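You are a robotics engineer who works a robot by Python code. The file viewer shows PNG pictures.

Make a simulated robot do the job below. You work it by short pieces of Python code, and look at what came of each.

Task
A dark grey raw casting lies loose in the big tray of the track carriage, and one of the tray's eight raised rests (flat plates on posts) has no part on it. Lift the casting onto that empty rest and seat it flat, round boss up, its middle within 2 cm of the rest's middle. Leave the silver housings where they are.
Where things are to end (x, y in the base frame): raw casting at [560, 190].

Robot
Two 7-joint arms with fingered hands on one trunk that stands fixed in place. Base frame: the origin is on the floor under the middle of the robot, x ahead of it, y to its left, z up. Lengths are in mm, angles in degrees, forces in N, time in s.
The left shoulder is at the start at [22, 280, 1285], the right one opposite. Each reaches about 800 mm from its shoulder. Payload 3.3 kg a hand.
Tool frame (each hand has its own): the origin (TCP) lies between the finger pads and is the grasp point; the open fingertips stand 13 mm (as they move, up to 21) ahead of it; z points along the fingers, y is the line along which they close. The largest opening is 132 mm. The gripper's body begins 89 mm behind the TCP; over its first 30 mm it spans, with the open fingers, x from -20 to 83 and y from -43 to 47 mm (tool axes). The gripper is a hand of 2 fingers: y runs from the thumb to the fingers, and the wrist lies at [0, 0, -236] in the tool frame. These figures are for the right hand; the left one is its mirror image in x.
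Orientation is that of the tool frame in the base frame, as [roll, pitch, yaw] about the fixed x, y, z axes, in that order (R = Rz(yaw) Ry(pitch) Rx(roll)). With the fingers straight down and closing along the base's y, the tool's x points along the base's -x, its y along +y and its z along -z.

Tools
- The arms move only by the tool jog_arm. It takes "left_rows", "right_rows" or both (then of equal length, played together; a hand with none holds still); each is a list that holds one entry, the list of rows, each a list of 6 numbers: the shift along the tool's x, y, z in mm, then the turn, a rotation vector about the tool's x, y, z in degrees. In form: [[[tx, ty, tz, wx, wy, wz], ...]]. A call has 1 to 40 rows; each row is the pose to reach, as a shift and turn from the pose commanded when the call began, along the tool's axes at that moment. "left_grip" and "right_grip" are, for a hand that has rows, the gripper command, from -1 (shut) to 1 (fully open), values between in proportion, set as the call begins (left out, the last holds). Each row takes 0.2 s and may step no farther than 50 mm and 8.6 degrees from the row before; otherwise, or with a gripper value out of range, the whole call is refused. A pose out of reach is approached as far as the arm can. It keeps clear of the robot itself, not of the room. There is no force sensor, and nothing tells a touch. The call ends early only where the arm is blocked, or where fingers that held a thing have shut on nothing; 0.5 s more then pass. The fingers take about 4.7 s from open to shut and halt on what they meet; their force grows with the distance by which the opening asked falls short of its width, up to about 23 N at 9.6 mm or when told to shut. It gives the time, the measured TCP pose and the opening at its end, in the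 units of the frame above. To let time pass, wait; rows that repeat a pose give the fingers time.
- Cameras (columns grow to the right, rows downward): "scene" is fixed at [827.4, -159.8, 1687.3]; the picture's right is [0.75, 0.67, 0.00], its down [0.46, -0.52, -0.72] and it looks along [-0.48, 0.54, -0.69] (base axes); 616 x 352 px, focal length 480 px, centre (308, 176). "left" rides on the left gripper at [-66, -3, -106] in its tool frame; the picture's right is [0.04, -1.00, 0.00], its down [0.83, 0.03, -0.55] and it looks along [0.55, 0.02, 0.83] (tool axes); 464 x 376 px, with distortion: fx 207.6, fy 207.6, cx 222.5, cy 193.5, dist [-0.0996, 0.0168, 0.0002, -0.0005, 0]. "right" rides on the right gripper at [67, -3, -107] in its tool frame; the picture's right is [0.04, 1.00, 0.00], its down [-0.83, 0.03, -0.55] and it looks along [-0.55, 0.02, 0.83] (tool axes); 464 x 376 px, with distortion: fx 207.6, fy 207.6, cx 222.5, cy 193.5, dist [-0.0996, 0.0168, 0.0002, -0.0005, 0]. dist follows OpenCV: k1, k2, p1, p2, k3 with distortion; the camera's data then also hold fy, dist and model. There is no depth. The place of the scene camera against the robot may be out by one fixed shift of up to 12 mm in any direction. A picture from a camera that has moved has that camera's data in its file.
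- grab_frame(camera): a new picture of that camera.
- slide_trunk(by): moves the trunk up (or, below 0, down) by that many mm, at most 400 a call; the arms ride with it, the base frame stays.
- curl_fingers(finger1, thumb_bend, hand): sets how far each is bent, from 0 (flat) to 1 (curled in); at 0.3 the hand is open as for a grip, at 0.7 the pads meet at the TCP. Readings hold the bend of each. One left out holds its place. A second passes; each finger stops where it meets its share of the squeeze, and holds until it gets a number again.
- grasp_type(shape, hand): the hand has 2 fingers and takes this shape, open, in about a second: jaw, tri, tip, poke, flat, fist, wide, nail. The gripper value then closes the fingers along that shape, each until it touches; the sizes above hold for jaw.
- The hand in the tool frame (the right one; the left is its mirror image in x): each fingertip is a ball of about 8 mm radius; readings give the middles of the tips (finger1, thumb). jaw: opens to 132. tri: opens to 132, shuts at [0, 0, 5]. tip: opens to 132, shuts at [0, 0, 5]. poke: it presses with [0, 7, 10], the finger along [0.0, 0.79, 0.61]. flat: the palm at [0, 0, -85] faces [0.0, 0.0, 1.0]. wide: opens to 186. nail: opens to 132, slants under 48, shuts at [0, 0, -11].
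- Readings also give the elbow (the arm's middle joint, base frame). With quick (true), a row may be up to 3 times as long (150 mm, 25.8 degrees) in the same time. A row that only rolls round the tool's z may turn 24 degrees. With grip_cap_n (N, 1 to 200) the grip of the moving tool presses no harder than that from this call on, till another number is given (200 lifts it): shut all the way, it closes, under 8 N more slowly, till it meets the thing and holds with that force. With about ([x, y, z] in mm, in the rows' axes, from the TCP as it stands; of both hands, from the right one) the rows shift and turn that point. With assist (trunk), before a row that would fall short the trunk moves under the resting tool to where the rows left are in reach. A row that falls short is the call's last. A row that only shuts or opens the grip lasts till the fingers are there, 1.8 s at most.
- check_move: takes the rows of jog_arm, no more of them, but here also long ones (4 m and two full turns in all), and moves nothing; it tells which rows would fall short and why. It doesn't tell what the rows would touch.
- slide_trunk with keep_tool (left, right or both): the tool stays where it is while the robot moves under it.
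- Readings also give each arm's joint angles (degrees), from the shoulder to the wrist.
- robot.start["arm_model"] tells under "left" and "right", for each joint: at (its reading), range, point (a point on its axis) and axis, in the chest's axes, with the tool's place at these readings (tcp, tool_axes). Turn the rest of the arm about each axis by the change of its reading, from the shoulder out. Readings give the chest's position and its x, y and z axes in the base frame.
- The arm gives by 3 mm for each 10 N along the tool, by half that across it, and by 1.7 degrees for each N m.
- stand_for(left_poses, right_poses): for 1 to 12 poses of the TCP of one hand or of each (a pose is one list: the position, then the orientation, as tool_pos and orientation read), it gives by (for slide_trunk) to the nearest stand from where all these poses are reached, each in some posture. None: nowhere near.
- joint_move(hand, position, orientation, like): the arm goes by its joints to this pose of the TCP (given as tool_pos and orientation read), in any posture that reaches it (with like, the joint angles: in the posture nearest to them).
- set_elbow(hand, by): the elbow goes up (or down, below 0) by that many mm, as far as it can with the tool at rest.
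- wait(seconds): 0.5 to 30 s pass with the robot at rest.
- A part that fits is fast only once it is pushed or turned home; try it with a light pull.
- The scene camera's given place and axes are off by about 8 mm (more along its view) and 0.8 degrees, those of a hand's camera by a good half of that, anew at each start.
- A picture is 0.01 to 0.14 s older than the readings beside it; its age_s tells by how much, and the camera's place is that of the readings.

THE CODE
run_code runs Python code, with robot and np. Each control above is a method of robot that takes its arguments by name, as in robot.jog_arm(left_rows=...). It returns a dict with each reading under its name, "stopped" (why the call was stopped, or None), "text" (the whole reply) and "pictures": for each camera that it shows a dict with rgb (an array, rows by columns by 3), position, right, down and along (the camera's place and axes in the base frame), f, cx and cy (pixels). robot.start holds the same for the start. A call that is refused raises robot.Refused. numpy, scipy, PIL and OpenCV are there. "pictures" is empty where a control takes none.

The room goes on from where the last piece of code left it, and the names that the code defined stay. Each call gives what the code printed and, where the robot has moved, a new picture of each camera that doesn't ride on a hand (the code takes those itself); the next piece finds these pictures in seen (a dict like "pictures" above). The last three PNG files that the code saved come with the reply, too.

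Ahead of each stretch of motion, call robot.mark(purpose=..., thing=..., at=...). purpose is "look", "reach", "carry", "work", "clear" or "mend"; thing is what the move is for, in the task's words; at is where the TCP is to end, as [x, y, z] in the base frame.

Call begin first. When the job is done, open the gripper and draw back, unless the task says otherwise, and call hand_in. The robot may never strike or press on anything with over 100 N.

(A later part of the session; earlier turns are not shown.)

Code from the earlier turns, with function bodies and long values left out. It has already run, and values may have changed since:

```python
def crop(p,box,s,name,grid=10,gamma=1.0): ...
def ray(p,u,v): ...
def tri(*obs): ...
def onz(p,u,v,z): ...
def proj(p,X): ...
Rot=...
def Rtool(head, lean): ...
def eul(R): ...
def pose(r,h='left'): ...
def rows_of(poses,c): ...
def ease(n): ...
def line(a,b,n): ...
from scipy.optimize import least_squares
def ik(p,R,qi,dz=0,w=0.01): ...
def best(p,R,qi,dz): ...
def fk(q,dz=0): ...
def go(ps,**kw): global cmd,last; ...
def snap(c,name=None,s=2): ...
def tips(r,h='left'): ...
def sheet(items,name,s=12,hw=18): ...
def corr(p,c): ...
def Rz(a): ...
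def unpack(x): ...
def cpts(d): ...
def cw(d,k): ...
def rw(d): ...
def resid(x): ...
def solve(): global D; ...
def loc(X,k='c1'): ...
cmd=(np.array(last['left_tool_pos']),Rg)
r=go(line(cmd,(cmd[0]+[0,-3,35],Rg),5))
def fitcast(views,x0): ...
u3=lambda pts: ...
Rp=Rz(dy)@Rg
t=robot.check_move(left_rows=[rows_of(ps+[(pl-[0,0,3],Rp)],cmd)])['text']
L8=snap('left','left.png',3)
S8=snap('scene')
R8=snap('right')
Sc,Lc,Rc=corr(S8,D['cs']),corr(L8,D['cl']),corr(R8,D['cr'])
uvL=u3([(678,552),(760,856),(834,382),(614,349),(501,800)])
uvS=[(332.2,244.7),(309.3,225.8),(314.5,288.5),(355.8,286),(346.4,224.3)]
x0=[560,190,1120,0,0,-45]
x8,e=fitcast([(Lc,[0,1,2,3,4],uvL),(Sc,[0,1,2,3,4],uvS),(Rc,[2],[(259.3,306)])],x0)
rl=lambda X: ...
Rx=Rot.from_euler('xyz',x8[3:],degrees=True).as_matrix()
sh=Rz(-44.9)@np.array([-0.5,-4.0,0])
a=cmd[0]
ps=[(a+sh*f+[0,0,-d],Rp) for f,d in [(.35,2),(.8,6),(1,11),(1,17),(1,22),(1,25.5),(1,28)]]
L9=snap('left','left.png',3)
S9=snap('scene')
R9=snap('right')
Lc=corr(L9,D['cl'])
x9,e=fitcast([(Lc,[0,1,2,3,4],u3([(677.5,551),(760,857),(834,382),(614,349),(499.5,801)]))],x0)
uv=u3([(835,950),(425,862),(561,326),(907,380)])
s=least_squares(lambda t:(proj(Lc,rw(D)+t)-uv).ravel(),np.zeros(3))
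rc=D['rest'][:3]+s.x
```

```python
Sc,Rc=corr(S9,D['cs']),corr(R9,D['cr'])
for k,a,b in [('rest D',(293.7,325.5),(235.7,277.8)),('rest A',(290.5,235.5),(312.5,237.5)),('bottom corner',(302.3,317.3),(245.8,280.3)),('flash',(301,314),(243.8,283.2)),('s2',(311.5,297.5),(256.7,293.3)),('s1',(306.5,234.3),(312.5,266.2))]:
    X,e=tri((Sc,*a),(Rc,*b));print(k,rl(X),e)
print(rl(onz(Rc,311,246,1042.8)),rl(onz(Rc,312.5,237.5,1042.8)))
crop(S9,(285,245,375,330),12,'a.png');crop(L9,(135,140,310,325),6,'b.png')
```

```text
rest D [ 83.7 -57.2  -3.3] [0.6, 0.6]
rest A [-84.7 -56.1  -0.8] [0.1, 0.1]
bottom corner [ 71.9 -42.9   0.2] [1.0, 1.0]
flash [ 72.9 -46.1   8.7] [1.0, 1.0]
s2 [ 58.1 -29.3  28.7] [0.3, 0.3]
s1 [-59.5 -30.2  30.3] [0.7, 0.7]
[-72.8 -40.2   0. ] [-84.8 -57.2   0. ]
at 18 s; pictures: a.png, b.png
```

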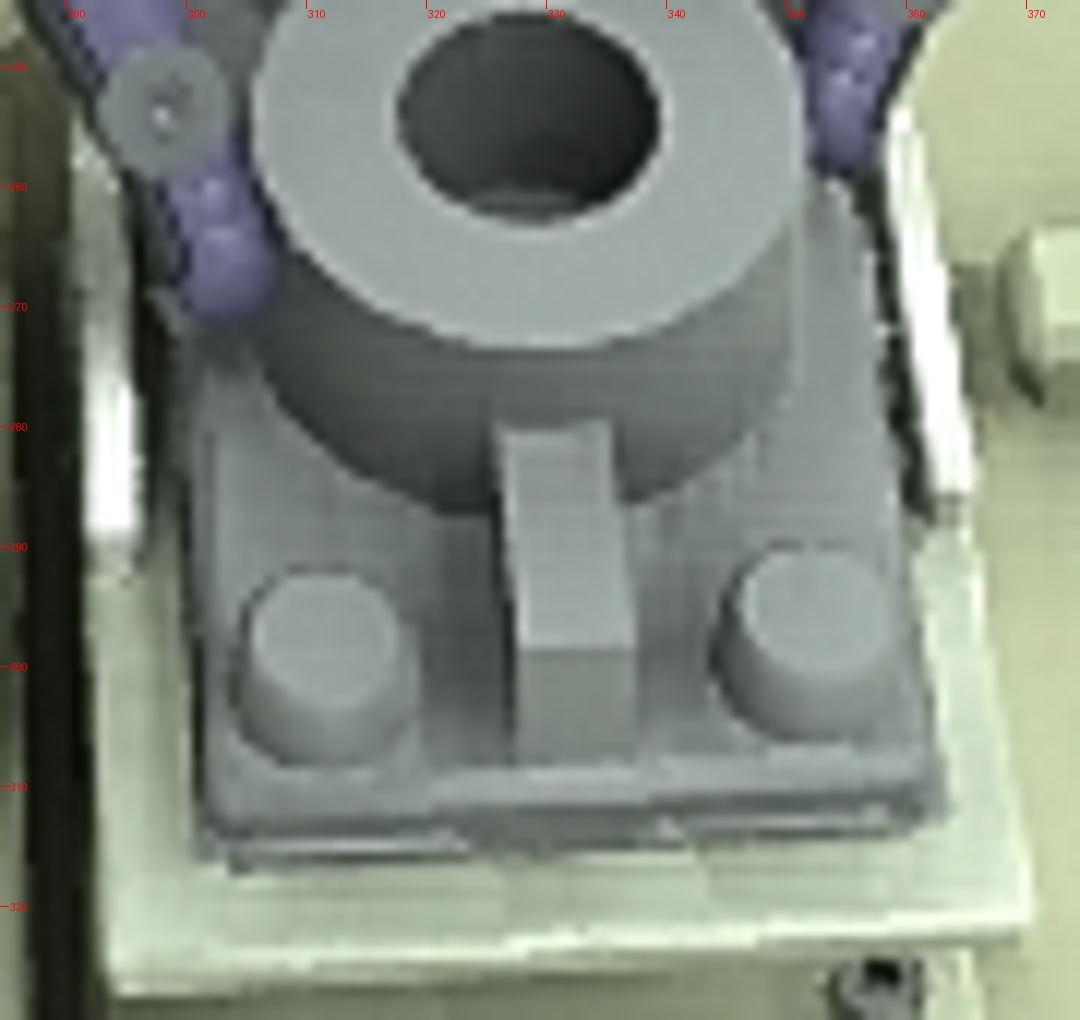

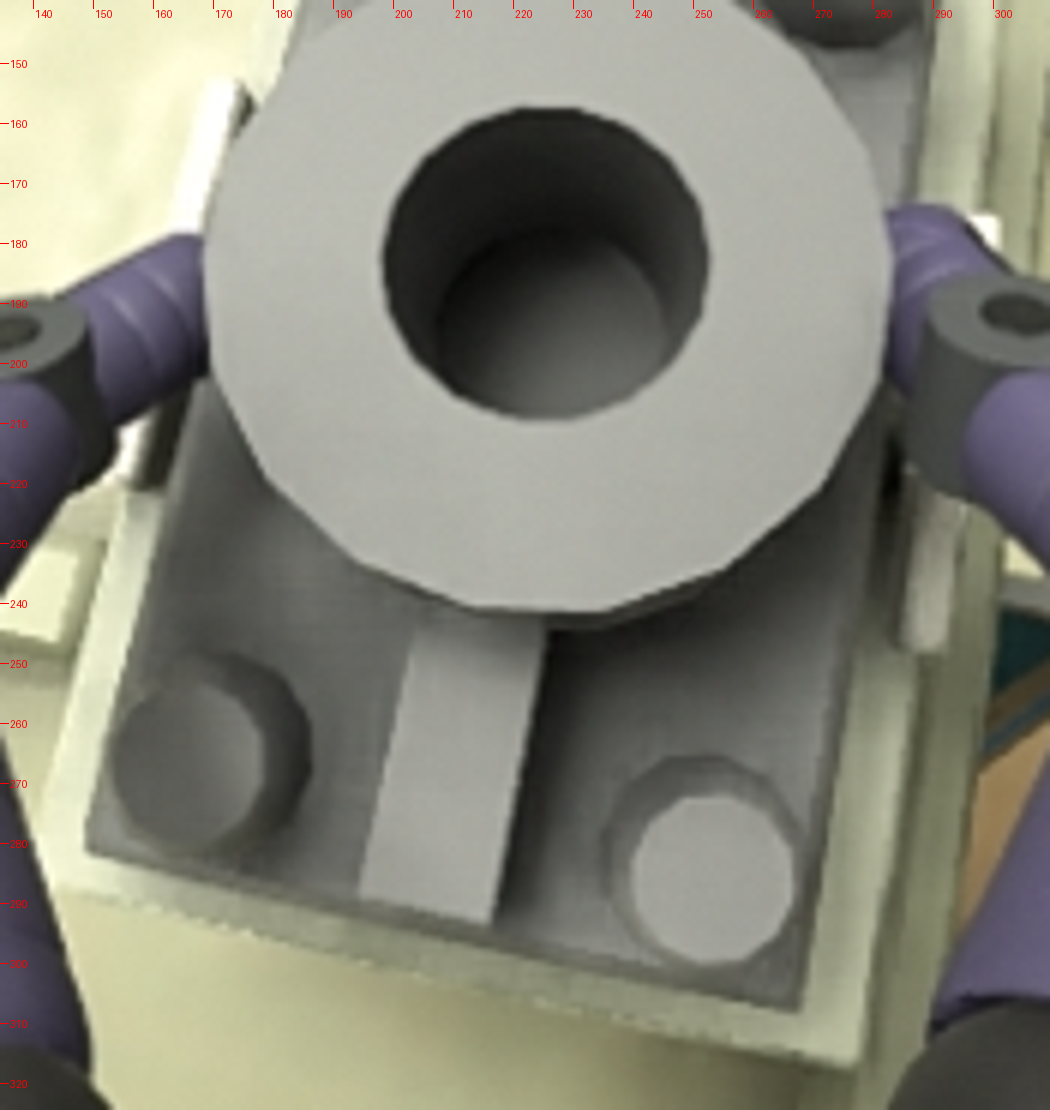

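```python
back=cmd[0]-70*Rp[:,2]+[0,0,40]
t=robot.check_move(left_rows=[rows_of(line(cmd,(back,Rp),7),cmd)])['text'];print(t)
assert 'every row' in t
robot.mark(purpose='clear',thing='raw casting',at=back.tolist())
r=go([cmd],left_grip=0.5)
assert r['left_width']>88
r=go(line(cmd,(back,Rp),7),left_grip=1)
L10=snap('left','left.png',3);S10=snap('scene');R10=snap('right');crop(S10,(265,200,395,345),8,'a.png');crop(R10,(220,220,340,330),9,'b.png',gamma=.7)
```

```text
every row is in reach
left fingertips at the last pose, as now bent (base frame): [[538.0, 253.0, 1164.0], [494.0, 183.0, 1165.0]]
clock: 19.6
left_tool_pos: [557.2, 195.9, 1079.1]
left_orientation: [-179.9, 47.0, 148.2]
left_width: 101.2
left_shape: jaw
left_bend: [0.4, 0.39]
left_fingertips: [[0.3, 58.3, 4.6], [-0.1, -57.6, 5.2]]
left_joint angles: [-48.8, 144.0, 42.2, 105.0, -22.0, -2.5, -141.8]
left_elbow: [224.7, 436.1, 1371.2]
right_tool_pos: [280.4, 48.6, 1179.3]
right_orientation: [-180.0, -0.1, -180.0]
right_width: 131.9
right_shape: jaw
right_bend: [0.3, 0.3]
right_fingertips: [[-0.9, 73.7, 5.1], [0.1, -74.0, 4.8]]
right_joint angles: [154.4, -19.2, -109.0, 75.4, -59.1, 67.4, 104.0]
right_elbow: [150.4, -159.9, 1461.0]
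left joints allow a turn about the tool's z of: [30.0, -320.0]
trunk travel left (down, up): [-506.0, 255.0]
chest position: [6.3, 2.3, 1223.5]
chest axes: [[0.9998, 0.0, -0.0217], [0.0, 1.0, -0.0018], [0.0217, 0.0018, 0.9998]]
cmd [ 557.2  196.1 1081.4] [-180.    47.   148.2]
clock: 21.4
left_tool_pos: [514.4, 224.6, 1169.2]
left_orientation: [-179.9, 47.0, 148.2]
left_width: 131.3
left_shape: jaw
left_bend: [0.3, 0.31]
left_fingertips: [[-0.5, 74.0, 4.9], [-0.1, -74.8, 3.5]]
left_joint angles: [-31.3, 136.9, 43.0, 111.9, -31.9, 7.9, -138.6]
left_elbow: [162.3, 466.6, 1405.9]
right_tool_pos: [280.4, 48.7, 1179.3]
right_orientation: [-180.0, -0.1, -180.0]
right_width: 131.9
right_shape: jaw
right_bend: [0.3, 0.3]
right_fingertips: [[-0.9, 73.7, 5.1], [0.1, -74.0, 4.8]]
right_joint angles: [154.3, -19.2, -109.1, 75.4, -59.0, 67.4, 103.9]
right_elbow: [151.1, -160.9, 1457.7]
left joints allow a turn about the tool's z of: [30.0, -320.0]
trunk travel left (down, up): [-506.0, 255.0]
chest position: [7.5, 2.0, 1224.4]
chest axes: [[0.9998, -0.0001, -0.0212], [0.0, 1.0, -0.0021], [0.0212, 0.0021, 0.9998]]
cmd [ 513.7  223.1 1169.2] [-180.    47.   148.2]
at 21 s; pictures: scene, left.png, a.png, b.png
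```

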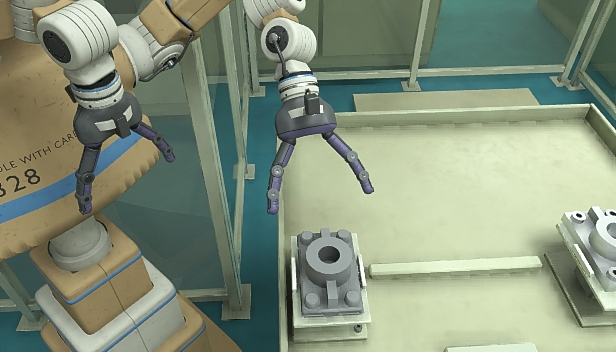

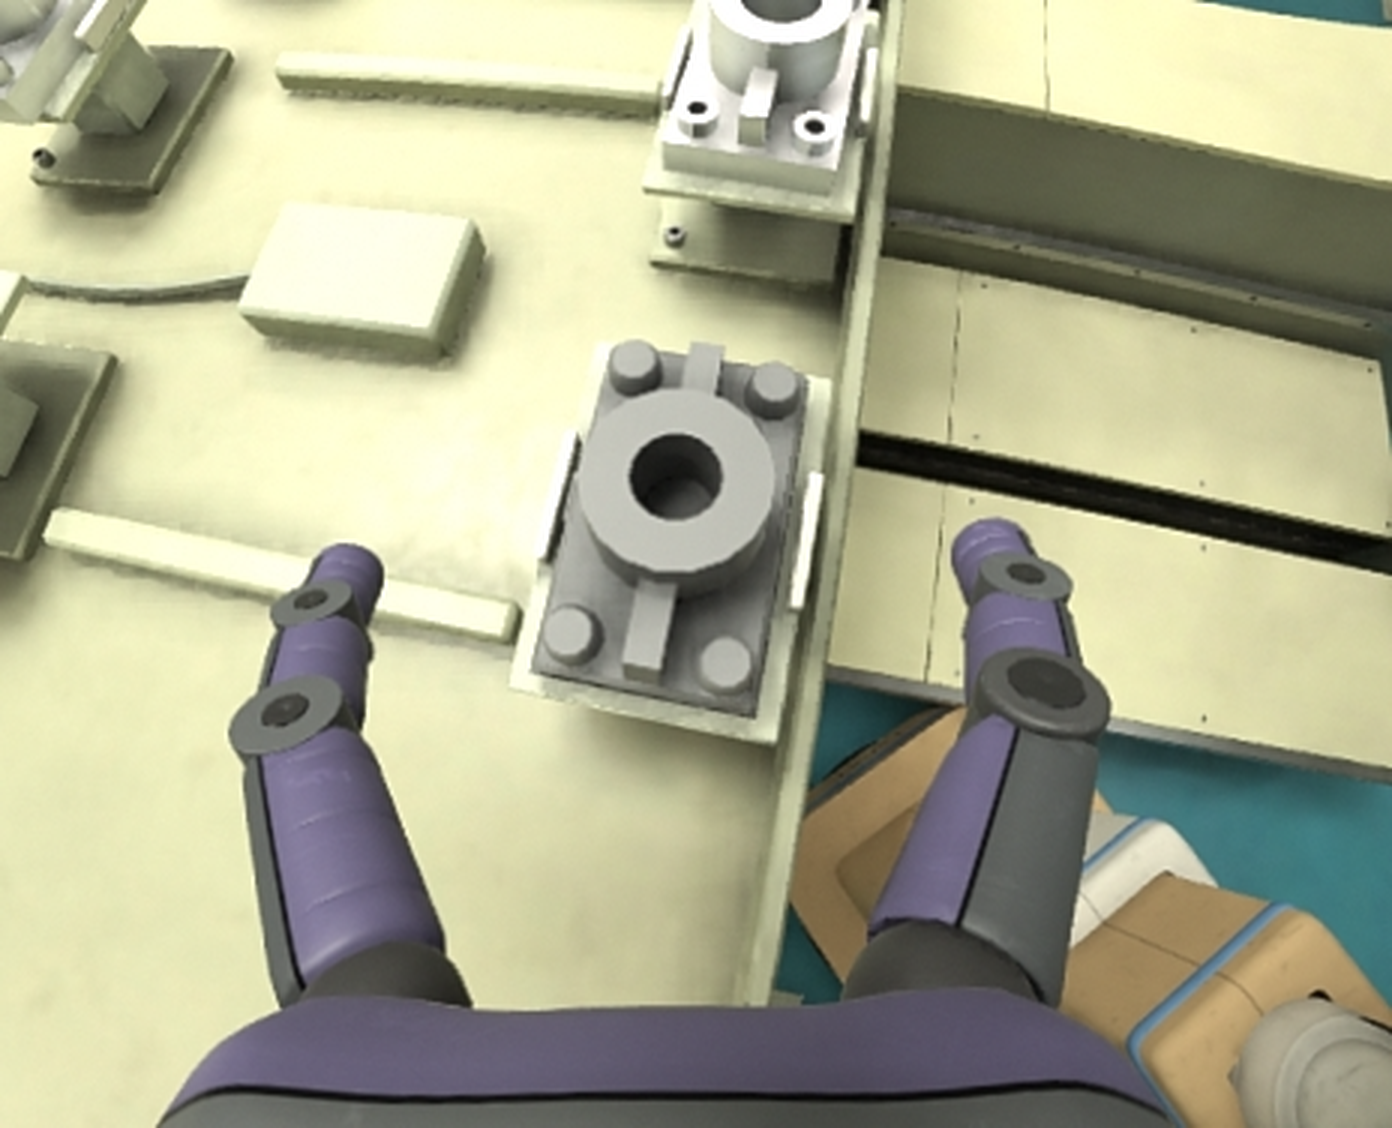

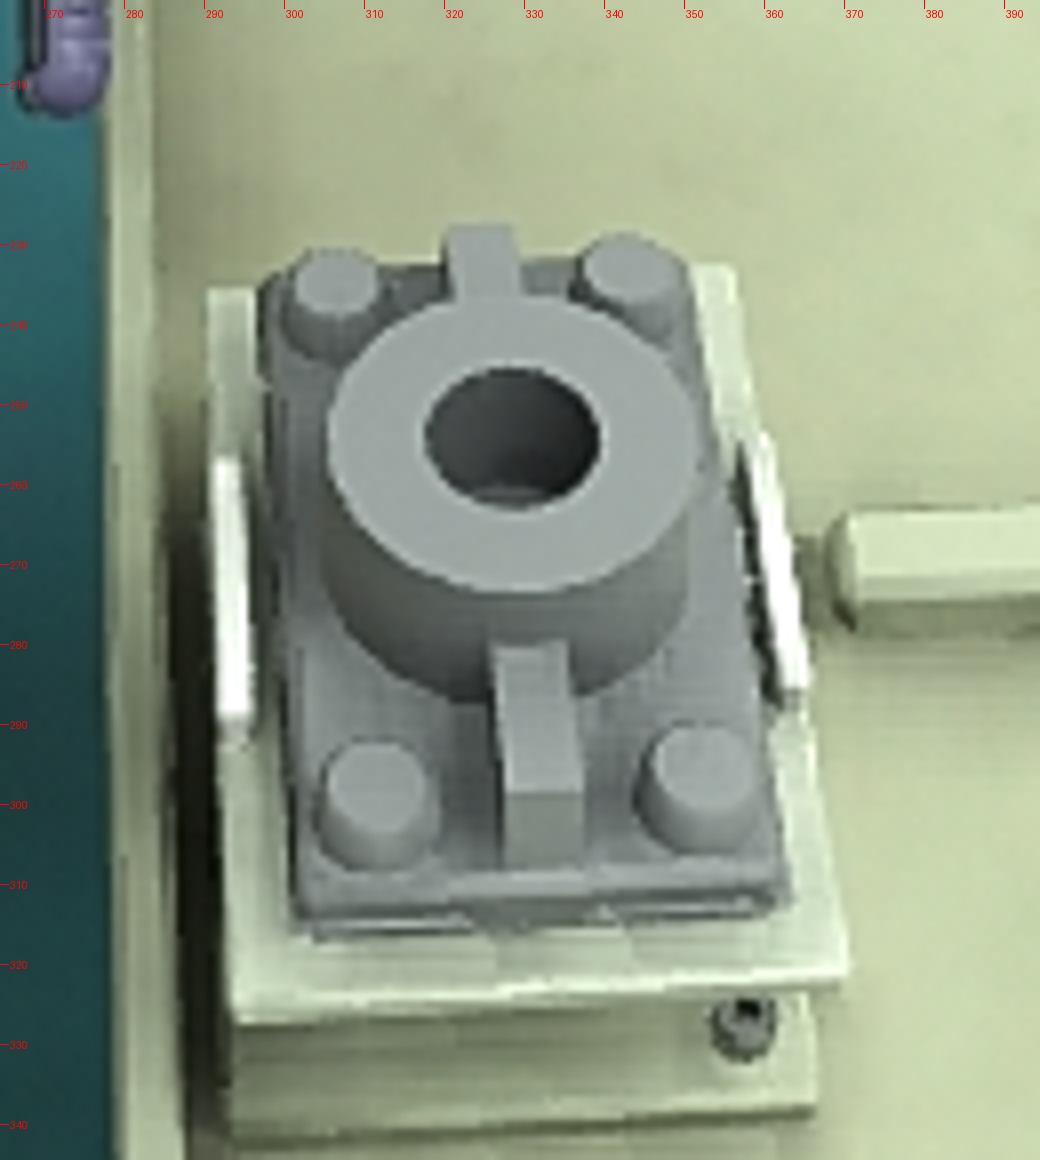

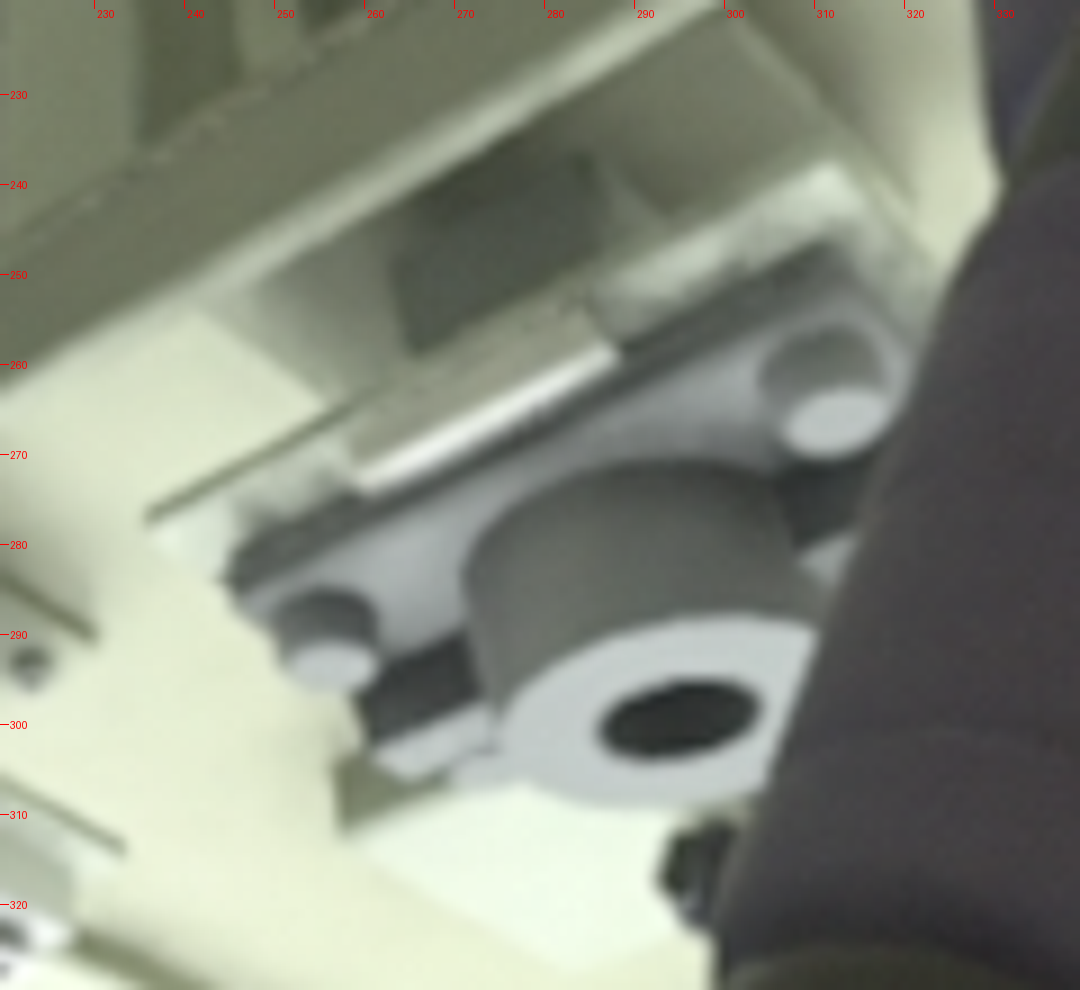

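Request:
hand_in()

```text
Handed in.
```

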